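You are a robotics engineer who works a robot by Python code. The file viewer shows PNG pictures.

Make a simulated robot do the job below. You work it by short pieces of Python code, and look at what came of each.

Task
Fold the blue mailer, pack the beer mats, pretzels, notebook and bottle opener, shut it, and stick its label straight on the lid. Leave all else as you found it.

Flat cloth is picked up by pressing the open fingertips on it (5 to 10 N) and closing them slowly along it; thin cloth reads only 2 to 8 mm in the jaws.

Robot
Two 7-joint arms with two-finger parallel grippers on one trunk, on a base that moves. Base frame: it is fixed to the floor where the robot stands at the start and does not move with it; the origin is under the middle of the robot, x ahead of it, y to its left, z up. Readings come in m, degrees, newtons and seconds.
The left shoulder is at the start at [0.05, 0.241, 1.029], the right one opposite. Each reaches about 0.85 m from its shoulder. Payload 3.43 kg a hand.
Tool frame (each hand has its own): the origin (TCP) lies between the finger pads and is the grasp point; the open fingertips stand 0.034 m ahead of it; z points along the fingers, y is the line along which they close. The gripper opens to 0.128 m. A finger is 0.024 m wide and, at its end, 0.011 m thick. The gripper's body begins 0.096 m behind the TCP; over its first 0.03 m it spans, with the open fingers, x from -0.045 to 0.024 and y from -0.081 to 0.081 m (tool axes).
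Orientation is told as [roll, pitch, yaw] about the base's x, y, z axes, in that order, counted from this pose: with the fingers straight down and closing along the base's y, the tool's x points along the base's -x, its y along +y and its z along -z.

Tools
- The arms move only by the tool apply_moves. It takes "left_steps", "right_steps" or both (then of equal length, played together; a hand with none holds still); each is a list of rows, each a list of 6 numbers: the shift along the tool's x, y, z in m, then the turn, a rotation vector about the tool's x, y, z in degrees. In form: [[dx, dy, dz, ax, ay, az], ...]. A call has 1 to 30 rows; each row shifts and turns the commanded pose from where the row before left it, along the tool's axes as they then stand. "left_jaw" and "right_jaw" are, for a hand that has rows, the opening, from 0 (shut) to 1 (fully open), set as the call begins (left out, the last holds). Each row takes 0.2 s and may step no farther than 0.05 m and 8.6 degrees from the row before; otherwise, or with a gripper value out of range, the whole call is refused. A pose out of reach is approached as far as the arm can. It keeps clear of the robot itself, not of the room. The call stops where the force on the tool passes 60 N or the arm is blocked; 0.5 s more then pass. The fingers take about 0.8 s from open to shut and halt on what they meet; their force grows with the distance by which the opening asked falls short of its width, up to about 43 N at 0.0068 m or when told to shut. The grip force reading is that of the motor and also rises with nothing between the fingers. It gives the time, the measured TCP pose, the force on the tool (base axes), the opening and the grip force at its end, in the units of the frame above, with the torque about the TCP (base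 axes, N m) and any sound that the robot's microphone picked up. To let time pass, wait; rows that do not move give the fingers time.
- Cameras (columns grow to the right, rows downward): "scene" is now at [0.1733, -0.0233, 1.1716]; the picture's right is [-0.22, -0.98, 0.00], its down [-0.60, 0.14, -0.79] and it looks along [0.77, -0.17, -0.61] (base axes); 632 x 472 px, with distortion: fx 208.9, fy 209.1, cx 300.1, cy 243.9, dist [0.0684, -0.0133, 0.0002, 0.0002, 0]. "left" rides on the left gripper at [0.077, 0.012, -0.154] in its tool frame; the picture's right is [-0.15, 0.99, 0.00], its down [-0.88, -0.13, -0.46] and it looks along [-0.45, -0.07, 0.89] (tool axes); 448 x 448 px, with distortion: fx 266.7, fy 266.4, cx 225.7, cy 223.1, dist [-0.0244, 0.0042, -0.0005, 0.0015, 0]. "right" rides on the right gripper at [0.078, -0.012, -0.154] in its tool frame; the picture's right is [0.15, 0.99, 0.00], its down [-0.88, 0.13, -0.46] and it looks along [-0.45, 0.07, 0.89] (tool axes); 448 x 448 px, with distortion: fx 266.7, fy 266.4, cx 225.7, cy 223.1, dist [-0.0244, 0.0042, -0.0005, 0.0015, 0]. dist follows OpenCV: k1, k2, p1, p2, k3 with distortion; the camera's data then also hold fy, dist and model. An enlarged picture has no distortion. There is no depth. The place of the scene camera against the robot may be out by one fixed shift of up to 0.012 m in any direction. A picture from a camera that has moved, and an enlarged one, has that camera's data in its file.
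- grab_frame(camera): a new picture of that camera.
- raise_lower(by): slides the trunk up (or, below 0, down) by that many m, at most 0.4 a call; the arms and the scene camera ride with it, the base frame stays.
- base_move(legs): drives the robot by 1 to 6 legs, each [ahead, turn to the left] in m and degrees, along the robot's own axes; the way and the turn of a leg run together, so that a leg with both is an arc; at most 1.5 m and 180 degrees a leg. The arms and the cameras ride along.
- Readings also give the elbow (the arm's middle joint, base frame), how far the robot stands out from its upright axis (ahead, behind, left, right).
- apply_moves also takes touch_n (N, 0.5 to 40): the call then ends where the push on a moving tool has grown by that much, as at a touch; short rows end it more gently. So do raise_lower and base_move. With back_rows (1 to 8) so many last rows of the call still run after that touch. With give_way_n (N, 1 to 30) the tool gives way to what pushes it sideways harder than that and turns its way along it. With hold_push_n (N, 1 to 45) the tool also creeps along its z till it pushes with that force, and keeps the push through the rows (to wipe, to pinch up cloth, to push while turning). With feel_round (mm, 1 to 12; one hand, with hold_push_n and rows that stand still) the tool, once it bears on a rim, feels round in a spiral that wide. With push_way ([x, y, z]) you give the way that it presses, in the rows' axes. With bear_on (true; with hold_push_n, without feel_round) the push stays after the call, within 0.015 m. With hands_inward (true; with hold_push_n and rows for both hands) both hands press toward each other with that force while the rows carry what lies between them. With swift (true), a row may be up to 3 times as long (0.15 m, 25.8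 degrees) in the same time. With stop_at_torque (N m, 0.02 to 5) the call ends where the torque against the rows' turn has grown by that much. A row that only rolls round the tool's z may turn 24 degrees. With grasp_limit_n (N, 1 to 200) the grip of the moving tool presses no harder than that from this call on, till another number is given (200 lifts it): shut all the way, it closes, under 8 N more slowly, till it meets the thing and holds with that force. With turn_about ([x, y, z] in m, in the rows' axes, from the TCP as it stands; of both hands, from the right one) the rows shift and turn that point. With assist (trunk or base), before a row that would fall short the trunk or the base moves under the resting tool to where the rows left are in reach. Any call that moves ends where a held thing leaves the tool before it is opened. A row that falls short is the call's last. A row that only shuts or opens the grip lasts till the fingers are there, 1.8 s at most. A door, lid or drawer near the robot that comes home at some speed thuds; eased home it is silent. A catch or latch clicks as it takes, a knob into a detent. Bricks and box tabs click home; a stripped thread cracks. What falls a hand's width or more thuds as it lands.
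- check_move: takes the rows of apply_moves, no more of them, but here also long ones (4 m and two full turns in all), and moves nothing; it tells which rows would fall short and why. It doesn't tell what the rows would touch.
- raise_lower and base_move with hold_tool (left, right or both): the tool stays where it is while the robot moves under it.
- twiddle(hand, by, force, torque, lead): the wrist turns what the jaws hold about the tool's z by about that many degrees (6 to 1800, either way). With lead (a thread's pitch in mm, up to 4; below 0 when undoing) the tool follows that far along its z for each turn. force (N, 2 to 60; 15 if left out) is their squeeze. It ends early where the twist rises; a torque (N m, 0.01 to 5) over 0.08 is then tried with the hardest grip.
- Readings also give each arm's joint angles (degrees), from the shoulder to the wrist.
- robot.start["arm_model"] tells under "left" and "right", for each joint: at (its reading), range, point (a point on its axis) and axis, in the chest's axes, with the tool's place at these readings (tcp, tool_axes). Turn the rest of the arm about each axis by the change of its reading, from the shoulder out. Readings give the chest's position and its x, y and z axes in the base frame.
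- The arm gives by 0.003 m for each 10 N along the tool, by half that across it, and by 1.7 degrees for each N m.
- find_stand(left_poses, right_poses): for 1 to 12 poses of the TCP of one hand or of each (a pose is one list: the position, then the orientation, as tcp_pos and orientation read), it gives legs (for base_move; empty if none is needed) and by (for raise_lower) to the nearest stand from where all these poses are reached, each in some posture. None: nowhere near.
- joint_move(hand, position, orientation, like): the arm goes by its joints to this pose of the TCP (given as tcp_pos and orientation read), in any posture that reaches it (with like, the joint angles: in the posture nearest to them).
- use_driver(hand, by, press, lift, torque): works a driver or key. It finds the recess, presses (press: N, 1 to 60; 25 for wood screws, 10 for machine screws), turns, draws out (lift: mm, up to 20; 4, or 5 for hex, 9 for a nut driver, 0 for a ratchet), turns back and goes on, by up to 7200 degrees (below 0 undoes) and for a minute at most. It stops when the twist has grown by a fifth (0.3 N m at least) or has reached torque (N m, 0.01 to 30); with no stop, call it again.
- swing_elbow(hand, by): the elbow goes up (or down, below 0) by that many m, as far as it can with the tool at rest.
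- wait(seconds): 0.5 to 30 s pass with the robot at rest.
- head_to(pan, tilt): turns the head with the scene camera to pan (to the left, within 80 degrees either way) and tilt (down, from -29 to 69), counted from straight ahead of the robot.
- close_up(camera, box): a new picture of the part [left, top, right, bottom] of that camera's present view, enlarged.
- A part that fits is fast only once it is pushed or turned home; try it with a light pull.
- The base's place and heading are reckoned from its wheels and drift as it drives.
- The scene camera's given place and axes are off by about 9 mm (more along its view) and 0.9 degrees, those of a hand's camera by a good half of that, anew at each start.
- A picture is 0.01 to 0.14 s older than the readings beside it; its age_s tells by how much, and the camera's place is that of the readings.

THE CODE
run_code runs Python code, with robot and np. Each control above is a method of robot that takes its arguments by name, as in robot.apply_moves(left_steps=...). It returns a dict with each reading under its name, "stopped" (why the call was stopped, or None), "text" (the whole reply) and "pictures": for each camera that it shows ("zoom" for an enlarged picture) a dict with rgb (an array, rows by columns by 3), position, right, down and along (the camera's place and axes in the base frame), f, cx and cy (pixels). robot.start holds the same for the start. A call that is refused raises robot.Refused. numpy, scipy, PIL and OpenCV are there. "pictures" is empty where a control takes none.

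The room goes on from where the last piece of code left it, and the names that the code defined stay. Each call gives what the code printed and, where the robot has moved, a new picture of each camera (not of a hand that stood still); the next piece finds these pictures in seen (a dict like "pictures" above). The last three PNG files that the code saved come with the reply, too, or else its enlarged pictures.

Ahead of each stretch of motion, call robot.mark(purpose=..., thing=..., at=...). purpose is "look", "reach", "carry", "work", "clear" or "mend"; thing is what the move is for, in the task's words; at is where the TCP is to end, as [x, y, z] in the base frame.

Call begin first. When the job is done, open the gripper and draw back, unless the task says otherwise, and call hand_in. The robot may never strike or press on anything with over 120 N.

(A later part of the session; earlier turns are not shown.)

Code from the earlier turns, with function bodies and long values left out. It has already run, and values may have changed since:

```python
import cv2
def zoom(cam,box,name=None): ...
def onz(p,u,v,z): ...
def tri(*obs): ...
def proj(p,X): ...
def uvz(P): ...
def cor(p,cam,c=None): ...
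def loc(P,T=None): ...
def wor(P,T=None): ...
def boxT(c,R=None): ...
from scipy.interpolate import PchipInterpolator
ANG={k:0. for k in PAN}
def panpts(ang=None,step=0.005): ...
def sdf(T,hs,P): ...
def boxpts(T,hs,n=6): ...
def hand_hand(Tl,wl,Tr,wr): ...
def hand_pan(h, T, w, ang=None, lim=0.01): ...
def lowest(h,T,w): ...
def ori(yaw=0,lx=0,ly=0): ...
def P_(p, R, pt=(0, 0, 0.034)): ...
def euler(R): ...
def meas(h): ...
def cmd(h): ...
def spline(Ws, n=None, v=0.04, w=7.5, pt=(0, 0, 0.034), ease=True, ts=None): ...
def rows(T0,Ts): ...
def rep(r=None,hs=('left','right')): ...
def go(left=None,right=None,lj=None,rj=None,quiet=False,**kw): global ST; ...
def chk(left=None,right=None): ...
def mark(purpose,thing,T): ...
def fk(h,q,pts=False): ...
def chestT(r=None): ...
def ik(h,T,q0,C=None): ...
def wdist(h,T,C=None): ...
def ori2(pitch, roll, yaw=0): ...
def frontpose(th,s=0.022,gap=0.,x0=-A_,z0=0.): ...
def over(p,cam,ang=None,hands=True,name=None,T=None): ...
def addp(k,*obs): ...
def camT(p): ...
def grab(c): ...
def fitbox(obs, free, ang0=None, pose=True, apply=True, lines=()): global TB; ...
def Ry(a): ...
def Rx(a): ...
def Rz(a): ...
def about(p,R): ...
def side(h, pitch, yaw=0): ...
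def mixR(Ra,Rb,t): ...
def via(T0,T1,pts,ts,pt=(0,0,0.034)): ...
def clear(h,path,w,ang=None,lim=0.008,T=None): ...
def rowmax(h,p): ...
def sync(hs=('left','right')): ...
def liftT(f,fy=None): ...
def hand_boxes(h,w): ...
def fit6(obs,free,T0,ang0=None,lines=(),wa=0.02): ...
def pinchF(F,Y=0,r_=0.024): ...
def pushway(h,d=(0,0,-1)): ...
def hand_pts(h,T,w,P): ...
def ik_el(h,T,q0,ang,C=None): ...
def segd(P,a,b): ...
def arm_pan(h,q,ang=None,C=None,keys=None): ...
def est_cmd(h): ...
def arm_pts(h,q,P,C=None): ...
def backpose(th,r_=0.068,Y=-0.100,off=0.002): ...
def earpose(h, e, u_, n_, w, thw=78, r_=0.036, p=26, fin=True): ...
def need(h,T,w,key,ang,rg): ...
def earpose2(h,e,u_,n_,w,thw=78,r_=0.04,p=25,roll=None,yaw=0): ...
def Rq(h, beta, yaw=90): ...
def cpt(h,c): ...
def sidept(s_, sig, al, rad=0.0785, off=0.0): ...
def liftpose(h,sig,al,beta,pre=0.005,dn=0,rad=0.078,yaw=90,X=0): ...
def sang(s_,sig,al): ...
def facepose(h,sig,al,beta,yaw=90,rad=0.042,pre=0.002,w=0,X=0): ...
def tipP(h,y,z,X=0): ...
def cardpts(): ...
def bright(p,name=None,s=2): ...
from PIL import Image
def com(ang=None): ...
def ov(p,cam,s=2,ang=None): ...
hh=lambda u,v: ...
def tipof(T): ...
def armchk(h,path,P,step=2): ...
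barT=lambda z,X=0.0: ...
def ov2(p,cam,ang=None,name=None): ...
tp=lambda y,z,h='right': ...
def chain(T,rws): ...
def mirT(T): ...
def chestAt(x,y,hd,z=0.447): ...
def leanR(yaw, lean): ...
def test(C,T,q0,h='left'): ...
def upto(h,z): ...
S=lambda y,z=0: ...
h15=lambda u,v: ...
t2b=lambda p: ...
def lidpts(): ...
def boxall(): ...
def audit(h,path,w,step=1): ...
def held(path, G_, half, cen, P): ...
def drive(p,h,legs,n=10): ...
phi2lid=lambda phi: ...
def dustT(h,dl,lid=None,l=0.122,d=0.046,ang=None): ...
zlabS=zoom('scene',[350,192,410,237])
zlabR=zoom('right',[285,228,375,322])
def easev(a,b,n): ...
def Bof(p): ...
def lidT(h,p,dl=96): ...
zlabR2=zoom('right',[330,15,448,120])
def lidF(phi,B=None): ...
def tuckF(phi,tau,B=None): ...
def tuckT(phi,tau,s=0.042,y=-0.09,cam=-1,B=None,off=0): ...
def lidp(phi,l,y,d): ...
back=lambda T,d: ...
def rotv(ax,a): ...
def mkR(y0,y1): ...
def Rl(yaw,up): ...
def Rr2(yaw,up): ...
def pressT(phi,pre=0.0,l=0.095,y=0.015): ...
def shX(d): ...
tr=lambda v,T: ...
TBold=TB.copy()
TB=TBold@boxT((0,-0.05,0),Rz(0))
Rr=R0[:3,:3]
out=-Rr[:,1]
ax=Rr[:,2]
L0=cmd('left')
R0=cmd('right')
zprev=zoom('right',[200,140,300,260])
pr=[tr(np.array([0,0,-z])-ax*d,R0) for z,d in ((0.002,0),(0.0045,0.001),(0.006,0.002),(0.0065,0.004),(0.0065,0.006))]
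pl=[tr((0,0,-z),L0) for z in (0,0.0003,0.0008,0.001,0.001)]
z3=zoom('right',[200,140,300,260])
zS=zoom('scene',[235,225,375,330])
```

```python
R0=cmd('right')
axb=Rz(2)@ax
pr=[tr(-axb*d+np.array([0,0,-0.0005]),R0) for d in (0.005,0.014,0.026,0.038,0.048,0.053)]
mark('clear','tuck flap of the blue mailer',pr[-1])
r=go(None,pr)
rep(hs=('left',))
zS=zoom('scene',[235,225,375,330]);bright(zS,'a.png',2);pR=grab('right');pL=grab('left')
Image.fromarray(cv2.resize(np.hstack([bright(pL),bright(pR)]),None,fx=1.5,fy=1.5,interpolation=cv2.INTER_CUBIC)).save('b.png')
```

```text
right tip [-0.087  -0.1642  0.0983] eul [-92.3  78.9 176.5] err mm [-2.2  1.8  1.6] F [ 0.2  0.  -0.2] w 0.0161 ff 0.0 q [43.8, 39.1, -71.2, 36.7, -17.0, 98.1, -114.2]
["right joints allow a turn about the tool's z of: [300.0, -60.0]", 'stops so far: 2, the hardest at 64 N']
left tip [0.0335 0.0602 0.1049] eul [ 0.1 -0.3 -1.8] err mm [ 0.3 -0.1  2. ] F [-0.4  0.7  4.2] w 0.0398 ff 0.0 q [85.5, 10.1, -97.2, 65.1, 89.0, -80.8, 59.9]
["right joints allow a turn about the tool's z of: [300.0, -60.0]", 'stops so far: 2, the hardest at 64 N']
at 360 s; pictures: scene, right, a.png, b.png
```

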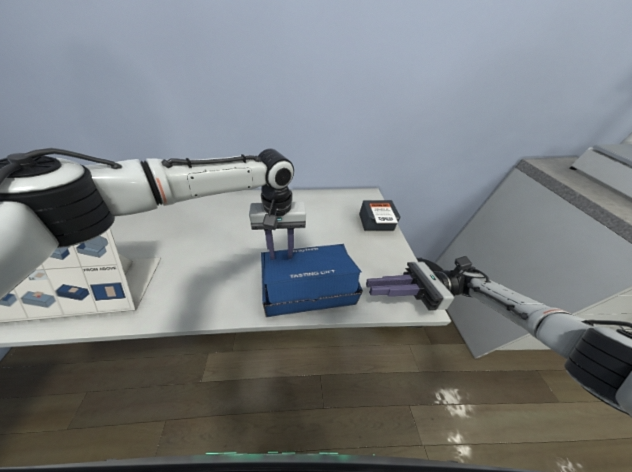

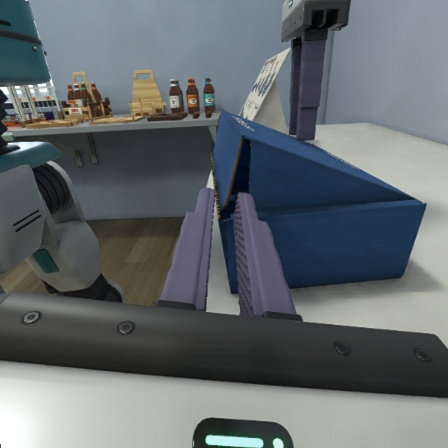

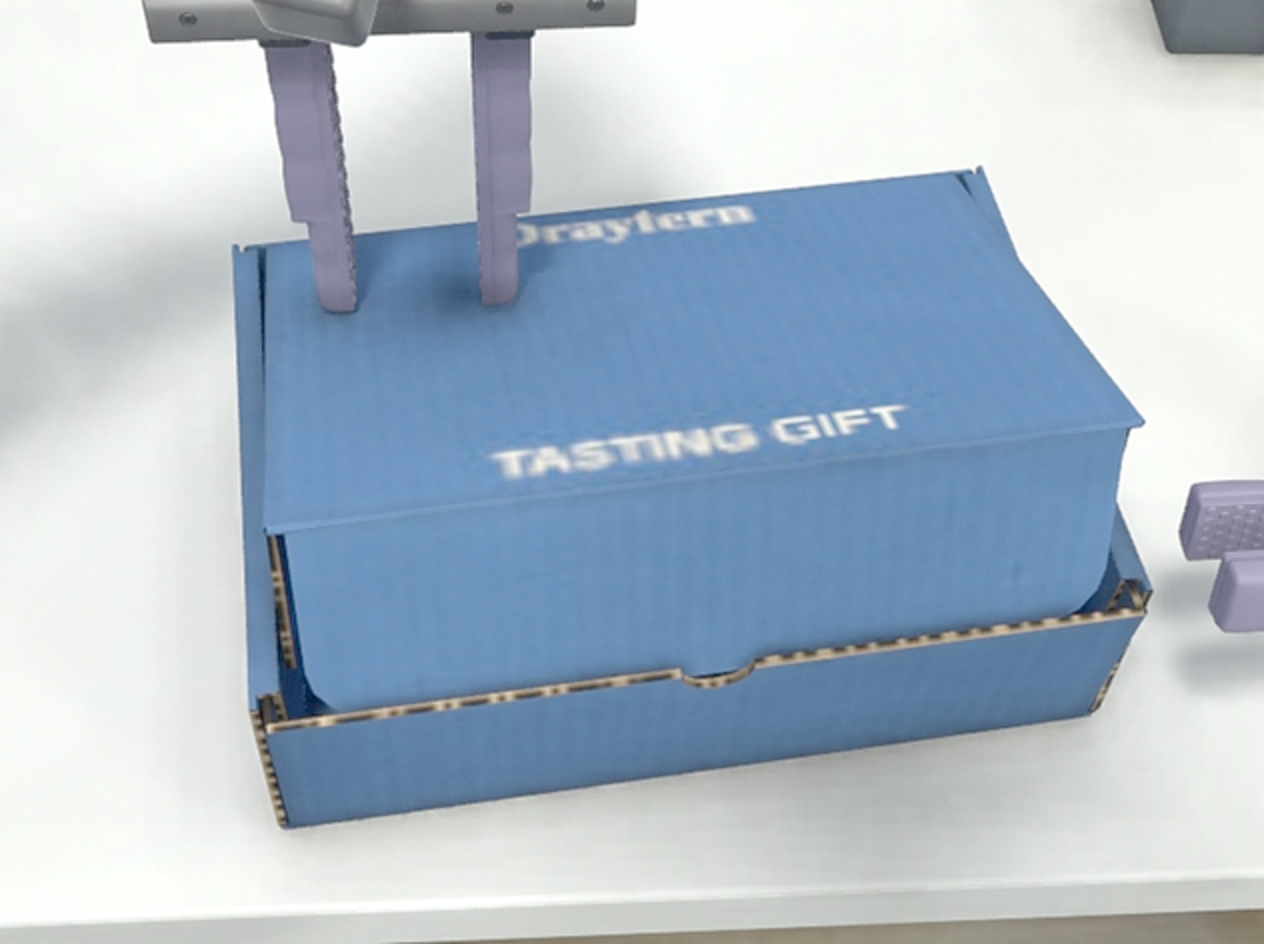

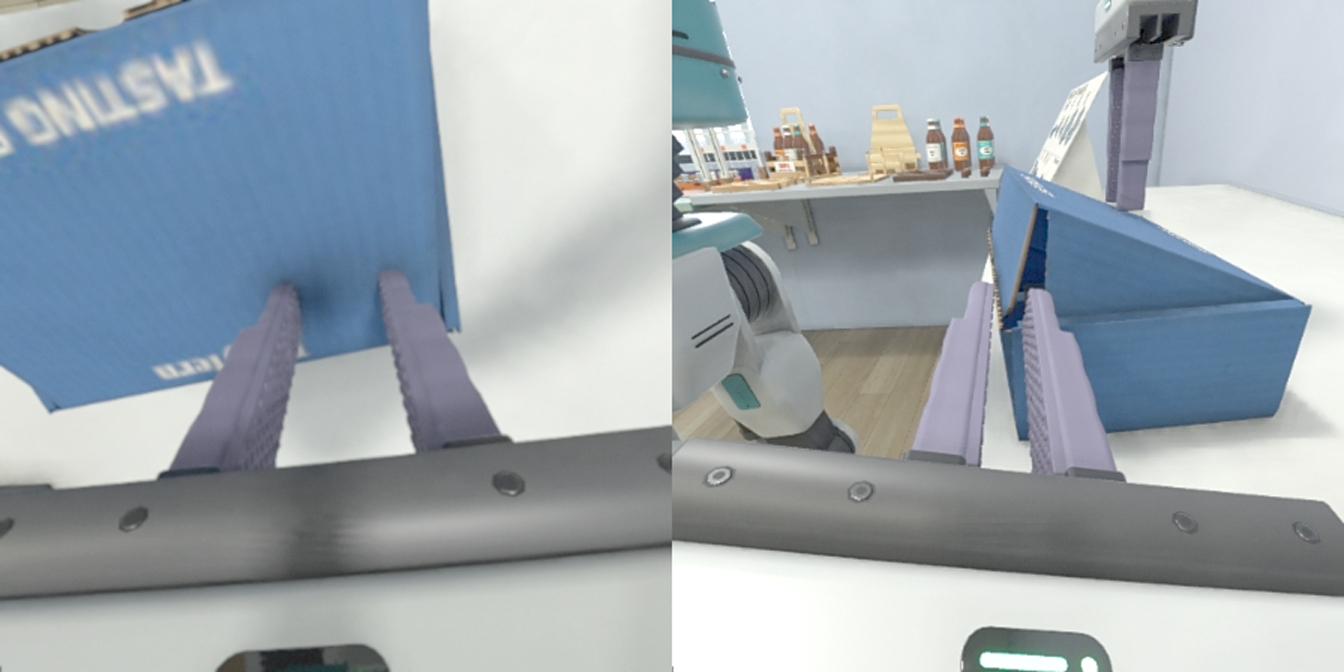

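```python
d=-0.00125
obs=[('scene',zS,*hh(266,529),'Lid',(0.338,0.123,d)),('scene',zS,*hh(1144,424),'Lid',(0.338,-0.123,d)),
('scene',zS,*hh(268,734),'F',(-0.169,0.131,d)),('scene',zS,*hh(1143,613),'F',(-0.169,-0.131,d)),
('scene',zS,*hh(285,828),'base',(-0.088,0.132,-0.002)),('scene',zS,*hh(1091,715),'base',(-0.088,-0.132,-0.002)),
('scene',zS,*hh(233,246),'SL',(0.088,0.2175,d)),('scene',zS,*hh(982,167),'SR',(0.088,-0.2175,d)),('scene',zS,*hh(250,712),'SL',(-0.088,0.2175,d)),('scene',zS,*hh(1153,591),'SR',(-0.088,-0.2175,d)),
('right',pR,*h15(1002-672,165),'Lid',(0.338,0.123,d)),('right',pR,*h15(1037-672,205),'Lid',(0.338,-0.123,d)),('right',pR,*h15(1311-672,307),'SR',(0.088,-0.2175,d)),('right',pR,*h15(1275-672,416),'base',(0.088,-0.135,-0.002)),('right',pR,*h15(1020-672,439),'base',(-0.088,-0.135,-0.002)),
('left',pL,*h15(460,331),'SL',(0.088,0.2175,d)),('left',pL,*h15(51,412),'SR',(0.088,-0.2175,d))]
TB=TB@boxT((-0.005,-0.012,0),Rz(3))
T_,a_=fitbox(obs,['Lid','F'],apply=True)
phiN=180-ANG['Lid']-ANG['B'];print('phi',phiN, np.round(np.linalg.inv(TBold)@TB,4))
Tl=meas('left')
for sy in (-1,1):
    p=wor((0.012,sy*0.025,0.034),Tl);print(np.round(p,4),np.round(loc(p,lidF(phiN))-[0.168,0,0],4))
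L0=cmd('left');z0=tipof(L0)[2];print(tipof(L0))
zs=[0.100,0.096,0.092,0.0885,0.0855,0.083,0.081,0.0795,0.078,0.0765,0.075]
pl=[tr((-0.003*min(1,(z0-z)/0.018),0,z-z0),L0) for z in zs]
mark('work','lid of the blue mailer',pl[5])
r=go(pl,touch_n=18)
zS=zoom('scene',[235,225,375,330]);bright(zS,'a.png',2);z3=zoom('right',[180,90,448,310]);bright(z3,'b.png',2)
```

```text
shift [-0.0005 -0.0013  0.2152] {'Lid': np.float64(66.8), 'F': np.float64(84.2)} res mm [-0.5  0.7  1.4 -1.5 -0.9  0.3  3.1 -0.7  1.7  1.4 -1.1  0.3 -1.1 -2.9  0.4 -4.2 -0.2 -1.7  1.2 -3.1  1.3  2.4 -1.7 -0.9 -1.5 -4.4 -1.8  1.3 -2.2
  2.7  4.7  0.6 -0.3  3.8]
phi 22.303435282771204 [[ 0.9966 -0.0822  0.     -0.0069]
 [ 0.0822  0.9966  0.     -0.0673]
 [ 0.      0.      1.      0.    ]
 [ 0.      0.      0.      1.    ]]
[0.0289 0.0474 0.1048] [ 0.0617  0.0474 -0.0015]
[0.0332 0.0972 0.1049] [ 0.0577  0.0972 -0.0032]
[0.0428 0.0714 0.1029]
left tip [0.0388 0.071  0.081 ] eul [ 0.1 -0.3 -5.1] err mm [-1.  -0.4  6. ] F [-3.3  0.  11.5] w 0.0397 ff 0.1 q [83.0, 9.8, -97.9, 65.0, 87.3, -78.8, 60.2]
["left joints allow a turn about the tool's z of: [230.0, -110.0]", 'stops so far: 2, the hardest at 64 N']
at 363 s; pictures: scene, left, a.png, b.png
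```

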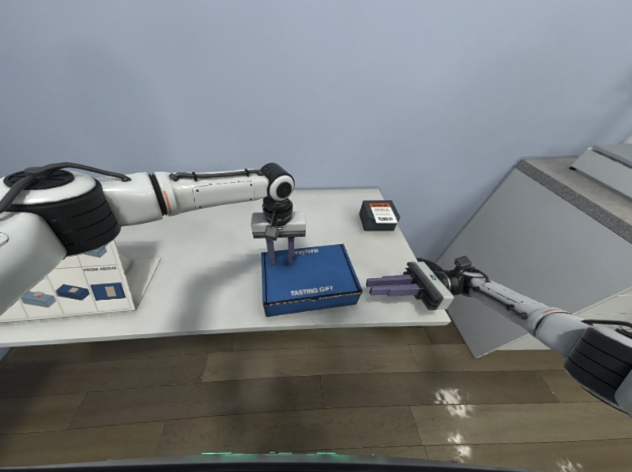

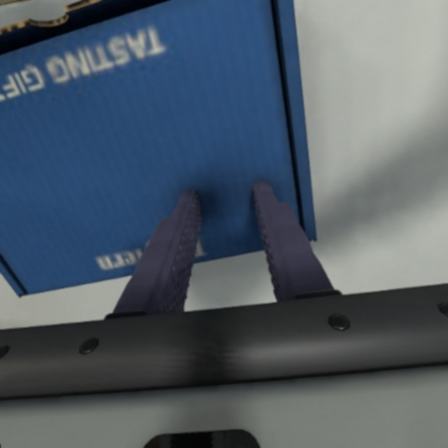

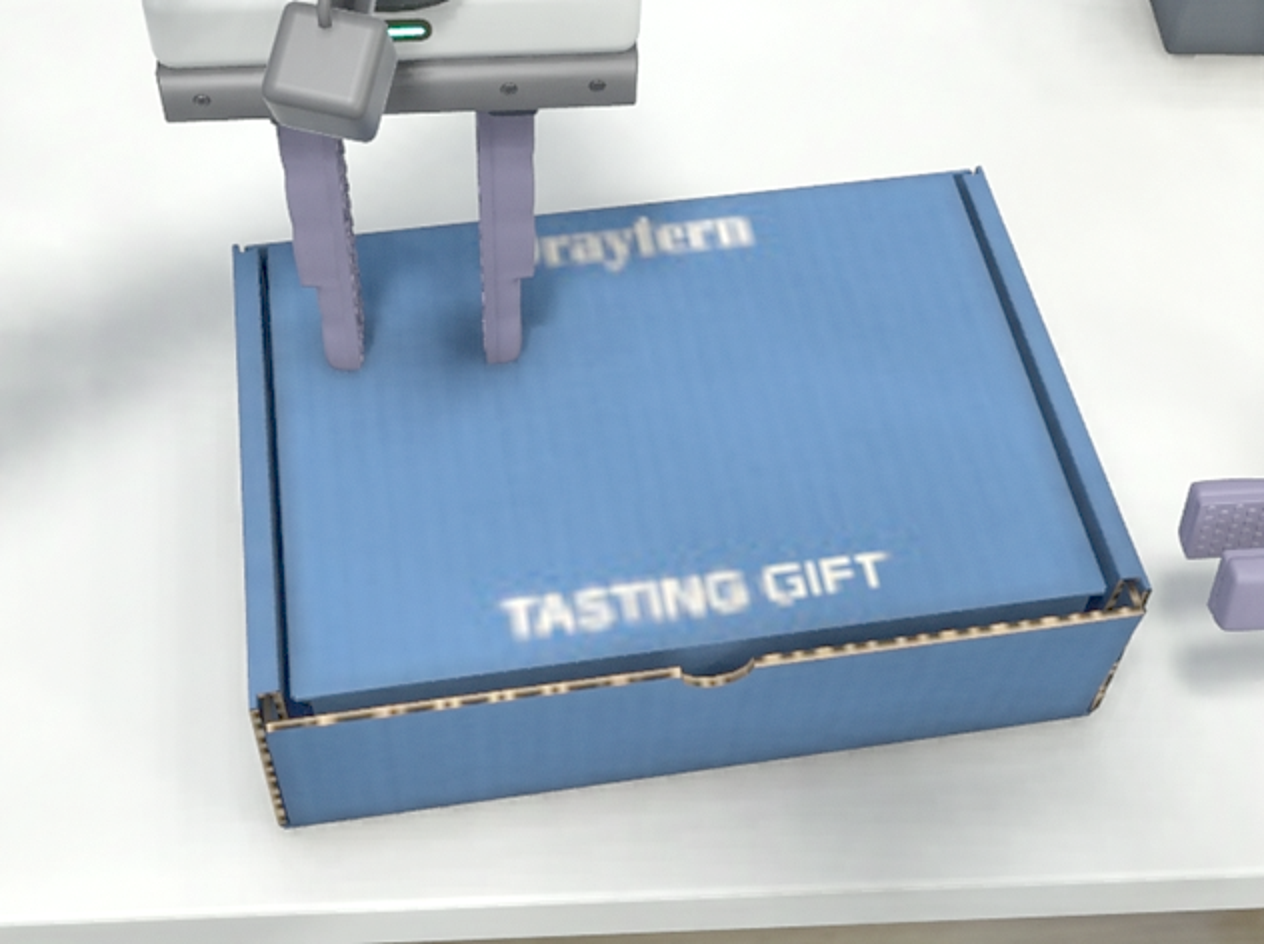

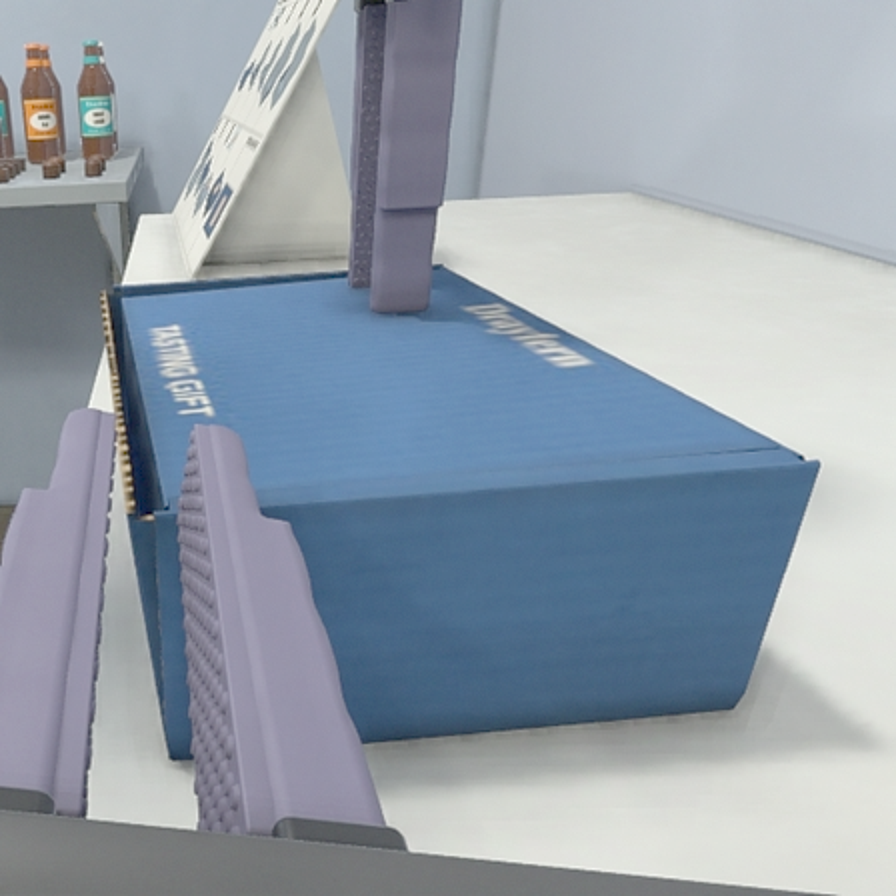

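```python
zl=zoom('scene',[352,190,412,240]);bright(zl,'a.png',2)
Image.fromarray(cv2.resize(np.hstack([bright(zlabR2),bright(zlabR)]),None,fx=1.5,fy=1.5,interpolation=cv2.INTER_CUBIC)).save('b.png')
qs=cor(zlabS,'scene');qr=cor(zlabR2,'right')
cs=[(427,238),(820,242),(1006,643),(574,639)];cr=[(146,103),(326,114),(412,275),(207,260)]
for a,b in zip(cs,cr):
    X,e=tri((qs,*hh(*a)),(qr,*b));print(np.round(loc(X),4),e,np.round(proj(cor(zl,'scene'),X)[0]*2))
print(loc(qs['position']),loc(qr['position']),loc(zl['position']))
print(np.round(chestT(),3) if True else '')
```

```text
[ 0.2785 -0.3006  0.0797] [0.0007, 0.0007] [409. 259.]
[ 0.2635 -0.3715  0.0824] [0.0006, 0.0006] [761. 263.]
[ 0.155  -0.3556  0.08  ] [0.0003, 0.0003] [927. 623.]
[ 0.1668 -0.2829  0.0795] [0.0008, 0.0008] [542. 621.]
[-0.3495  0.0869  0.5822] [-0.1633 -0.0368  0.2775] [-0.3371  0.0904  0.5751]
[[ 0.987  0.164 -0.001 -0.501]
 [-0.164  0.987  0.     0.118]
 [ 0.001  0.     1.     0.45 ]
 [ 0.     0.     0.     1.   ]]
at 363 s; pictures: a.png, b.png
```

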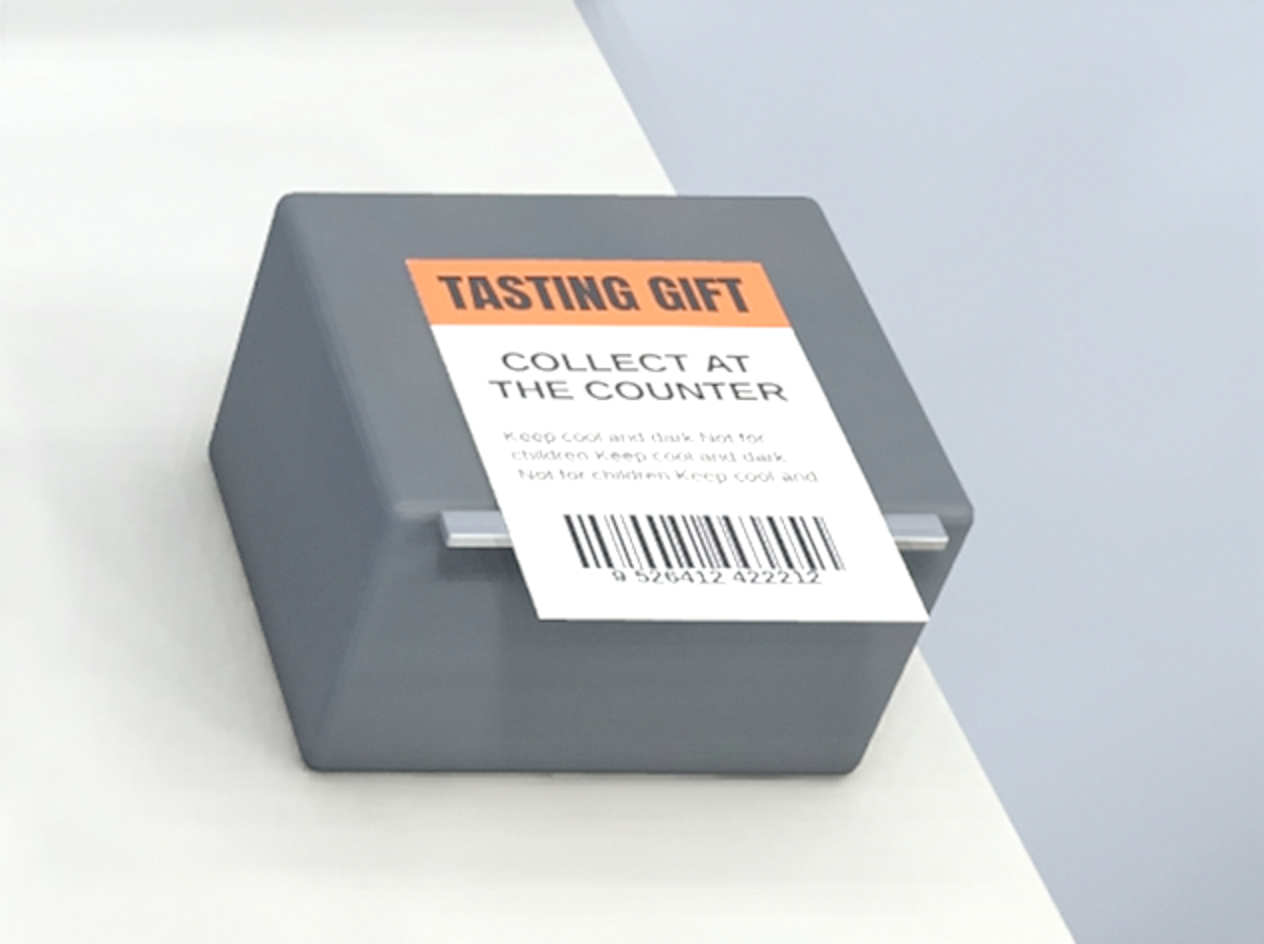

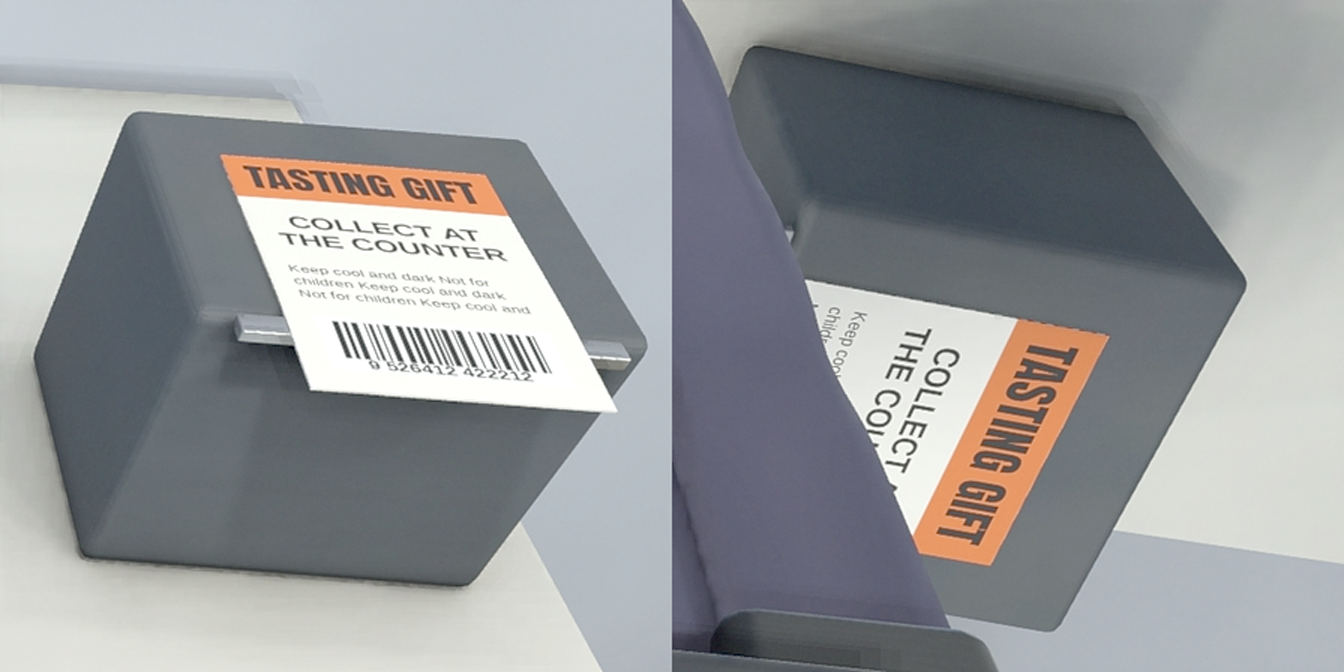

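```python
ANG['Lid']=180+1.2-ANG['B'];ANG['T']=89;phiN=-1.2
def hor(a,p,r,ap=None):
    # azimuth a, pitched down by p (about the cross axis of azimuth ap), roll r (0 camera up, 90 camera right)
    ap=a if ap is None else ap
    B=np.array([[0,0,1.],[0,-1,0],[1,0,0]])
    return Rz(ap)@Ry(p)@Rz(a-ap)@B@Rz(r)
print(np.round(hor(0,10,90),2))
q=cor(zl,'scene')
for z in (0.071,0.075,0.080):
    C=[loc(onz(q,*hh(*c),TB[2,3]+z)) for c in [(406,259),(759,263),(929,622),(539,619)]]
    bar=[loc(onz(q,*hh(*c),TB[2,3]+z)) for c in [(447,543),(948,541)]]
    C=np.array(C);e=(C[0]+C[1]-C[2]-C[3])/2
    print(z,np.round((C[2]+C[3])/2,4),'yaw',np.degrees(np.arctan2(e[1],e[0])).round(1),'len',np.linalg.norm(e).round(4),'w',np.linalg.norm(C[0]-C[1]).round(4),np.linalg.norm(C[2]-C[3]).round(4),'overhang',[((b-(C[2]+C[3])/2)@e/np.linalg.norm(e)).round(4) for b in bar])
R0=cmd('right')
Wp=P_((-0.125,-0.025,0.064),hor(45,5,0))
for psi in (0,10,20):
    Wg=P_((0.18,-0.322,0.076),hor(-8.5+psi,5,90,-8.5));Wl=P_((-0.04,-0.021,0.102),hor(psi,12,90,0));Wb=P_((-0.10,-0.021,0.112),hor(psi,12,90,0))
    print(psi,[round(wdist('right',W),3) for W in (Wp,Wg,Wl,Wb)])
    print(chk(None,[Wp,back(Wg,0.06),Wg,tr((-0.03,0,0.05),Wg),Wl,Wb]))
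```

```text
[[ 0.   -0.17  0.98]
 [-1.   -0.    0.  ]
 [ 0.   -0.98 -0.17]]
0.071 [ 0.1704 -0.3264  0.071 ] yaw -8.8 len 0.1148 w 0.0758 0.0763 overhang [np.float64(0.0223), np.float64(0.0242)]
0.075 [ 0.1663 -0.3232  0.075 ] yaw -8.8 len 0.1139 w 0.0752 0.0757 overhang [np.float64(0.0221), np.float64(0.024)]
0.08 [ 0.1612 -0.3192  0.08  ] yaw -8.8 len 0.1128 w 0.0745 0.0749 overhang [np.float64(0.0219), np.float64(0.0238)]
0 [0.412, 0.557, 0.363, 0.327]
right hand would fall short: row 6 (row 6: the arm would meet the robot's body; short by 0.008 m and 0.0 degrees; no clear posture reaches the last pose from here; it does with the base -0.1 m ahead and 0.0 to the left; it does with the tool turned by [-5.0, 14.0, 0.0] degrees about the base axes; with assist the robot looks for a place from which the rows are in reach)
10 [0.412, 0.57, 0.354, 0.317]
every row is in reach
20 [0.412, 0.592, 0.358, 0.319]
every row is in reach
at 363 s; pictures: scene
```

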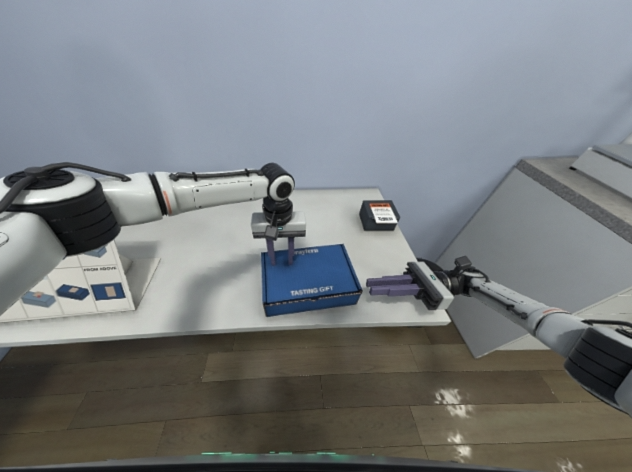

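```python
R0=cmd('right');print(tipof(R0))
Wp=P_((-0.118,0.0,0.064),hor(45,5,0))
path=spline(via(R0,Wp,[(-0.125,-0.135,0.095),(-0.137,-0.06,0.072)],[0.25,0.7]),v=0.03)
print(len(path),clear('right',path,0.016,ANG,0.012),chk(None,path))
mark('reach','front wall of the blue mailer',Wp)
r=go(None,path)
if not r['stopped']:
    xs=[0.004,0.008,0.011,0.014,0.0165,0.019,0.021,0.0225]
    pr=[tr((x,0,0),Wp) for x in xs]
    mark('work','front wall of the blue mailer',pr[-1])
    r=go(None,pr,touch_n=13)
rep(hs=('left',))
zS=zoom('scene',[235,225,375,330]);bright(zS,'a.png',2);z3=zoom('left',[0,0,330,200]);bright(z3,'b.png',2)
```

```text
[-0.0877 -0.148   0.0964]
8 {'F': (0.0096, 'tip+', 7)} every row is in reach
right tip [-0.1228  0.0005  0.0701] eul [  -8.2   84.8 -143.2] err mm [-4.8  0.5  6.2] F [0.1 0.7 0.9] w 0.0161 ff 0.2 q [-5.9, 47.2, -45.4, 105.3, 2.2, 19.7, -155.0]
["right joints allow a turn about the tool's z of: [360.0, -70.0]", 'stops so far: 2, the hardest at 64 N']
right tip [-0.0995 -0.0002  0.0683] eul [  -9.    84.9 -143.7] err mm [-3.8 -0.3  4.3] F [-3.7  1.1  1.7] w 0.0164 ff 0.0 q [-1.8, 45.2, -46.2, 101.9, -2.4, 20.0, -148.9]
["right joints allow a turn about the tool's z of: [360.0, -70.0]", 'stops so far: 2, the hardest at 64 N']
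left tip [0.0416 0.0705 0.0796] eul [ 0.1 -0.8 -4.9] err mm [ 1.6 -0.9  4.6] F [-0.5 -0.3  9.5] w 0.0397 ff 0.0 q [83.0, 9.9, -98.0, 65.1, 86.9, -78.5, 60.6]
["right joints allow a turn about the tool's z of: [360.0, -70.0]", 'stops so far: 2, the hardest at 64 N']
at 367 s; pictures: scene, right, a.png, b.png
```

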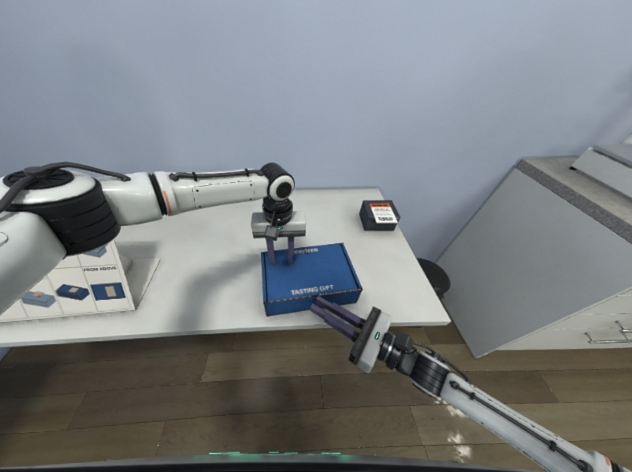

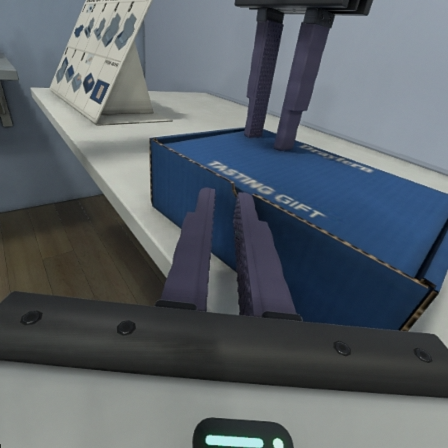

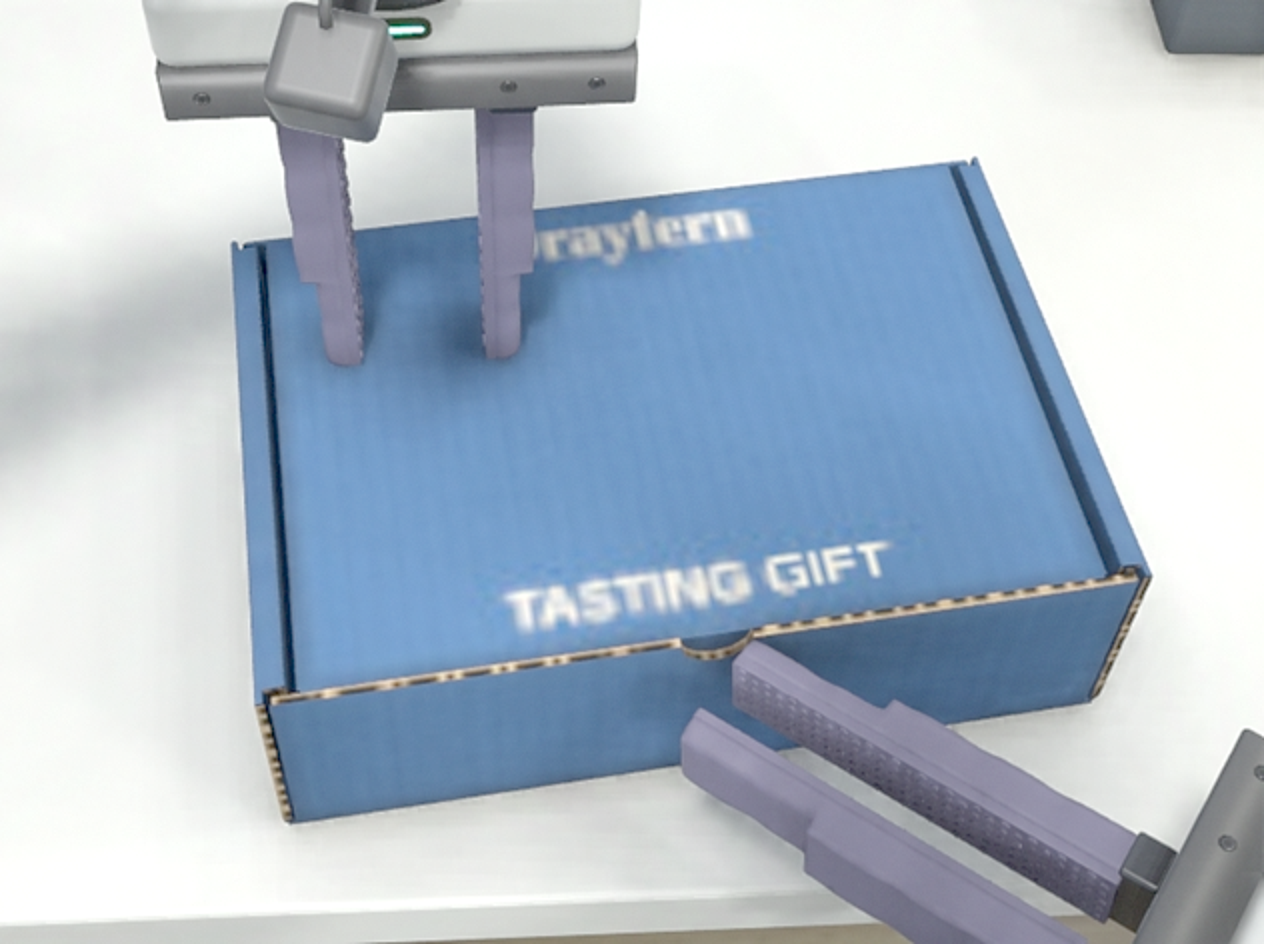

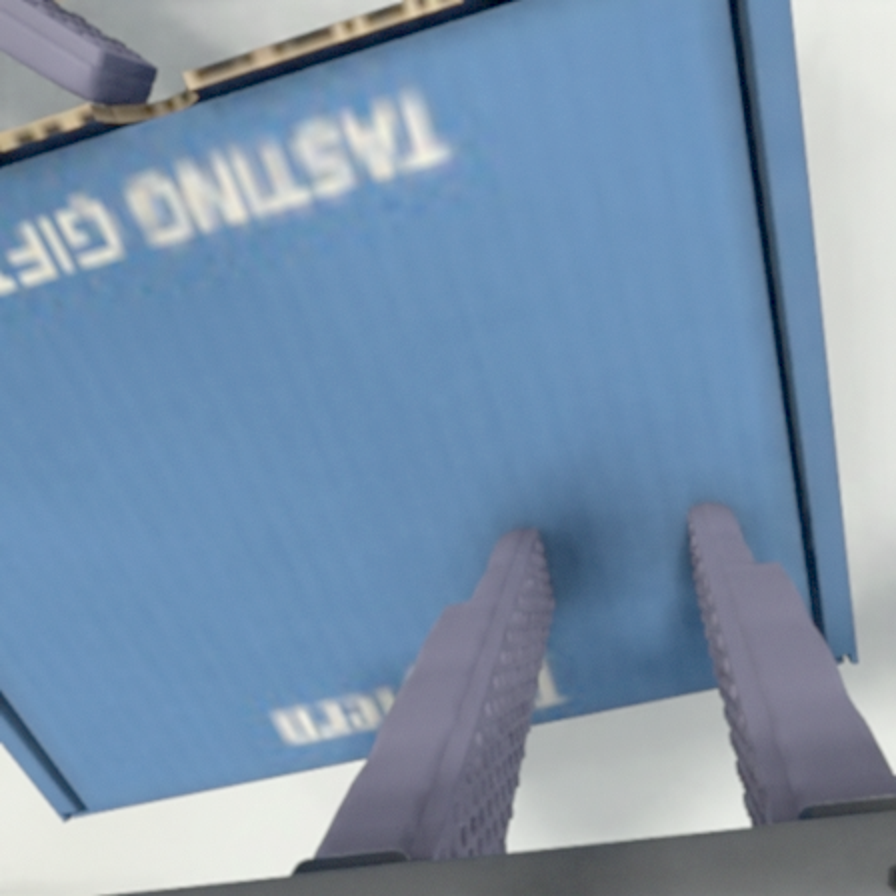

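```python
ANG['F']=89.5
LABW=TB@boxT((0.169,-0.325,0.0725),Rz(-8.8))   # label frame in the world: origin mid of near edge
def labT(x,z=0,y=0,p=5,psi=10):
    return np.linalg.inv(TB)@LABW@P_((x,y,z),hor(psi,p,90,0))
R0=cmd('right');L0=cmd('left')
Wpre=labT(-0.04,0.004)
pr=spline(via(R0,Wpre,[(-0.118,-0.025,0.074),(-0.115,-0.12,0.105),(-0.03,-0.235,0.105),(0.07,-0.305,0.086)],[0.05,0.3,0.65,0.92]),v=0.04)
Lh=P_((0.06,-0.021,0.135),ori(0,-15,0))
pl=spline(via(L0,Lh,[tipof(L0)+[0.002,-0.004,0.025]],[0.1]),n=len(pr))
print(len(pr),clear('right',pr,0.024,ANG,0.02),[round(lowest('right',T,0.024),3) if not isinstance(lowest('right',T,0.024),tuple) else lowest('right',T,0.024) for T in pr[::3]])
print(chk(pl,pr));audit('left',pl,0.04);audit('right',pr,0.024)
print(min(hand_hand(a,0.04,b,0.024) for a,b in zip(pl,pr)))
```

```text
16 {'F': (0.0064, 'tip+', 0), 'Lid': (0.01, 'tip+', 0), 'T': (0.0099, 'tip+', 0), 'EFR': (0.0192, 'tip+', 4), 'SR': (0.0177, 'tip+', 4)} [(0.0313, 'body'), (0.0322, 'house'), (0.0167, 'house'), (0.0165, 'house'), (0.0211, 'body'), (0.0235, 'body')]
every row is in reach
arm-card 0.260 arm-lid 0.159 hand-card 0.356 hand-lid -0.001 wd 0.524..0.548 ikerr 0.0 q end [ 79.  -4. -83.  60.  62. -87.  73.]
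arm-card 0.661 arm-lid 0.130 hand-card 0.514 hand-lid 0.010 wd 0.407..0.533 ikerr 0.0 q end [ 18.  34. -30.  66.  33.  13. -82.]
(0.1379, 'tip-', 'tip+')
at 367 s; pictures: scene
```

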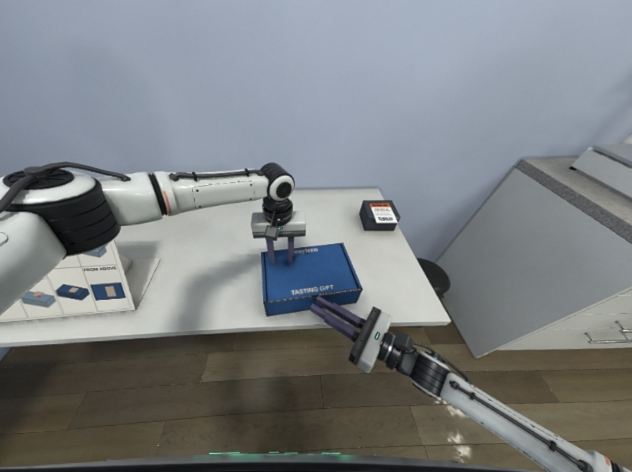

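```python
def horpath(T0,keys,n,ts):
    # keys: (tip, a, p, r, ap); smooth path by these numbers
    K=np.array([list(k[0])+list(k[1:]) for k in keys],float);pc=PchipInterpolator(ts,K)
    return [P_(v[:3],hor(*v[3:])) for v in pc(easev(0,ts[-1],n).clip(0,ts[-1]))]
tp=tipof(Wpre)
keys=[(tipof(R0),45,5,0,45),((-0.12,-0.025,0.074),44,6,3,44),((-0.115,-0.125,0.102),35,8,25,33),((-0.03,-0.235,0.103),19,8,58,14),((0.07,-0.302,0.086),6,6,84,-3),(tp,1.2,5,90,-8.8)]
P3=np.array([k[0] for k in keys]);ts=np.r_[0,np.cumsum(np.linalg.norm(np.diff(P3,axis=0),axis=1))]
pr=horpath(R0,keys,15,ts)
print(np.abs(pr[-1]-Wpre).max(),np.abs(np.array(rows(R0,pr))).max(0))
pl=spline(via(L0,Lh,[tipof(L0)+[0.002,-0.004,0.025]],[0.1]),n=11)
print(clear('right',pr,0.024,ANG,0.015),min(lowest('right',T,0.024)[0] for T in pr))
t=chk(pl,pr);print(t)
if t.startswith('every'):
    mark('reach','label',labT(0.016))
    r=go(pl,pr,rj=0.024)
    zS=zoom('scene',[235,225,375,330]);bright(zS,'a.png',2);pR=grab('right');bright(pR,'b.png',2);pL=grab('left');bright(pL,'c.png',2)
```

```text
1.1102230246251565e-16 [0.0241 0.0266 0.0292 3.387  3.7952 8.9314]
{'F': (0.005, 'tip+', 0), 'Lid': (0.0088, 'tip+', 0), 'T': (0.0087, 'tip+', 0)} 0.0235
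every row is in reach
Traceback (most recent call last):
  File "code228", line 15, in <module>
    r=go(pl,pr,rj=0.024)
  File "code19", line 130, in go
    r=robot.apply_moves(**a,**kw);ST=r;LOG.append((a,kw,r))
Refused: row 4 steps farther than a row can; nothing moved
at 367 s; pictures: scene
```

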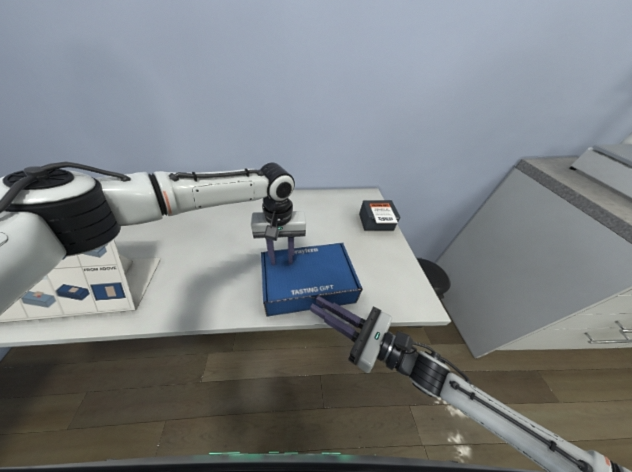

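```python
pr=horpath(R0,keys,18,ts)
rr=np.array(rows(R0,pr));print(np.linalg.norm(rr[:,:3],axis=1).max(),np.linalg.norm(rr[:,3:],axis=1).max())
mark('reach','label',labT(0.016))
r=go(pl,pr,rj=0.024)
zS=zoom('scene',[235,225,375,330]);bright(zS,'a.png',2);pR=grab('right');bright(pR,'b.png',2);pL=grab('left');bright(pL,'c.png',2)
```

```text
0.028830916335585627 8.07141638564244
left tip [ 0.0601 -0.021   0.1353] eul [  0.3 -14.7   0.2] err mm [ 0.3 -0.2  0.4] F [-1.1 -0.3  0. ] w 0.04 ff 0.2 q [88.4, -3.7, -98.6, 60.4, 78.2, -78.1, 76.2]
right tip [ 0.1284 -0.3184  0.0755] eul [-84.4  -1.5  91.2] err mm [-1.1  0.4 -0.6] F [ 0.4 -0.1 -0.2] w 0.0237 ff 0.1 q [19.7, 37.2, -35.1, 67.3, 47.8, 14.1, -91.6]
["left joints allow a turn about the tool's z of: [240.0, -100.0]", "right joints allow a turn about the tool's z of: [280.0, -160.0]", 'stops so far: 2, the hardest at 64 N']
at 372 s; pictures: scene, right, left, a.png, b.png, c.png
```

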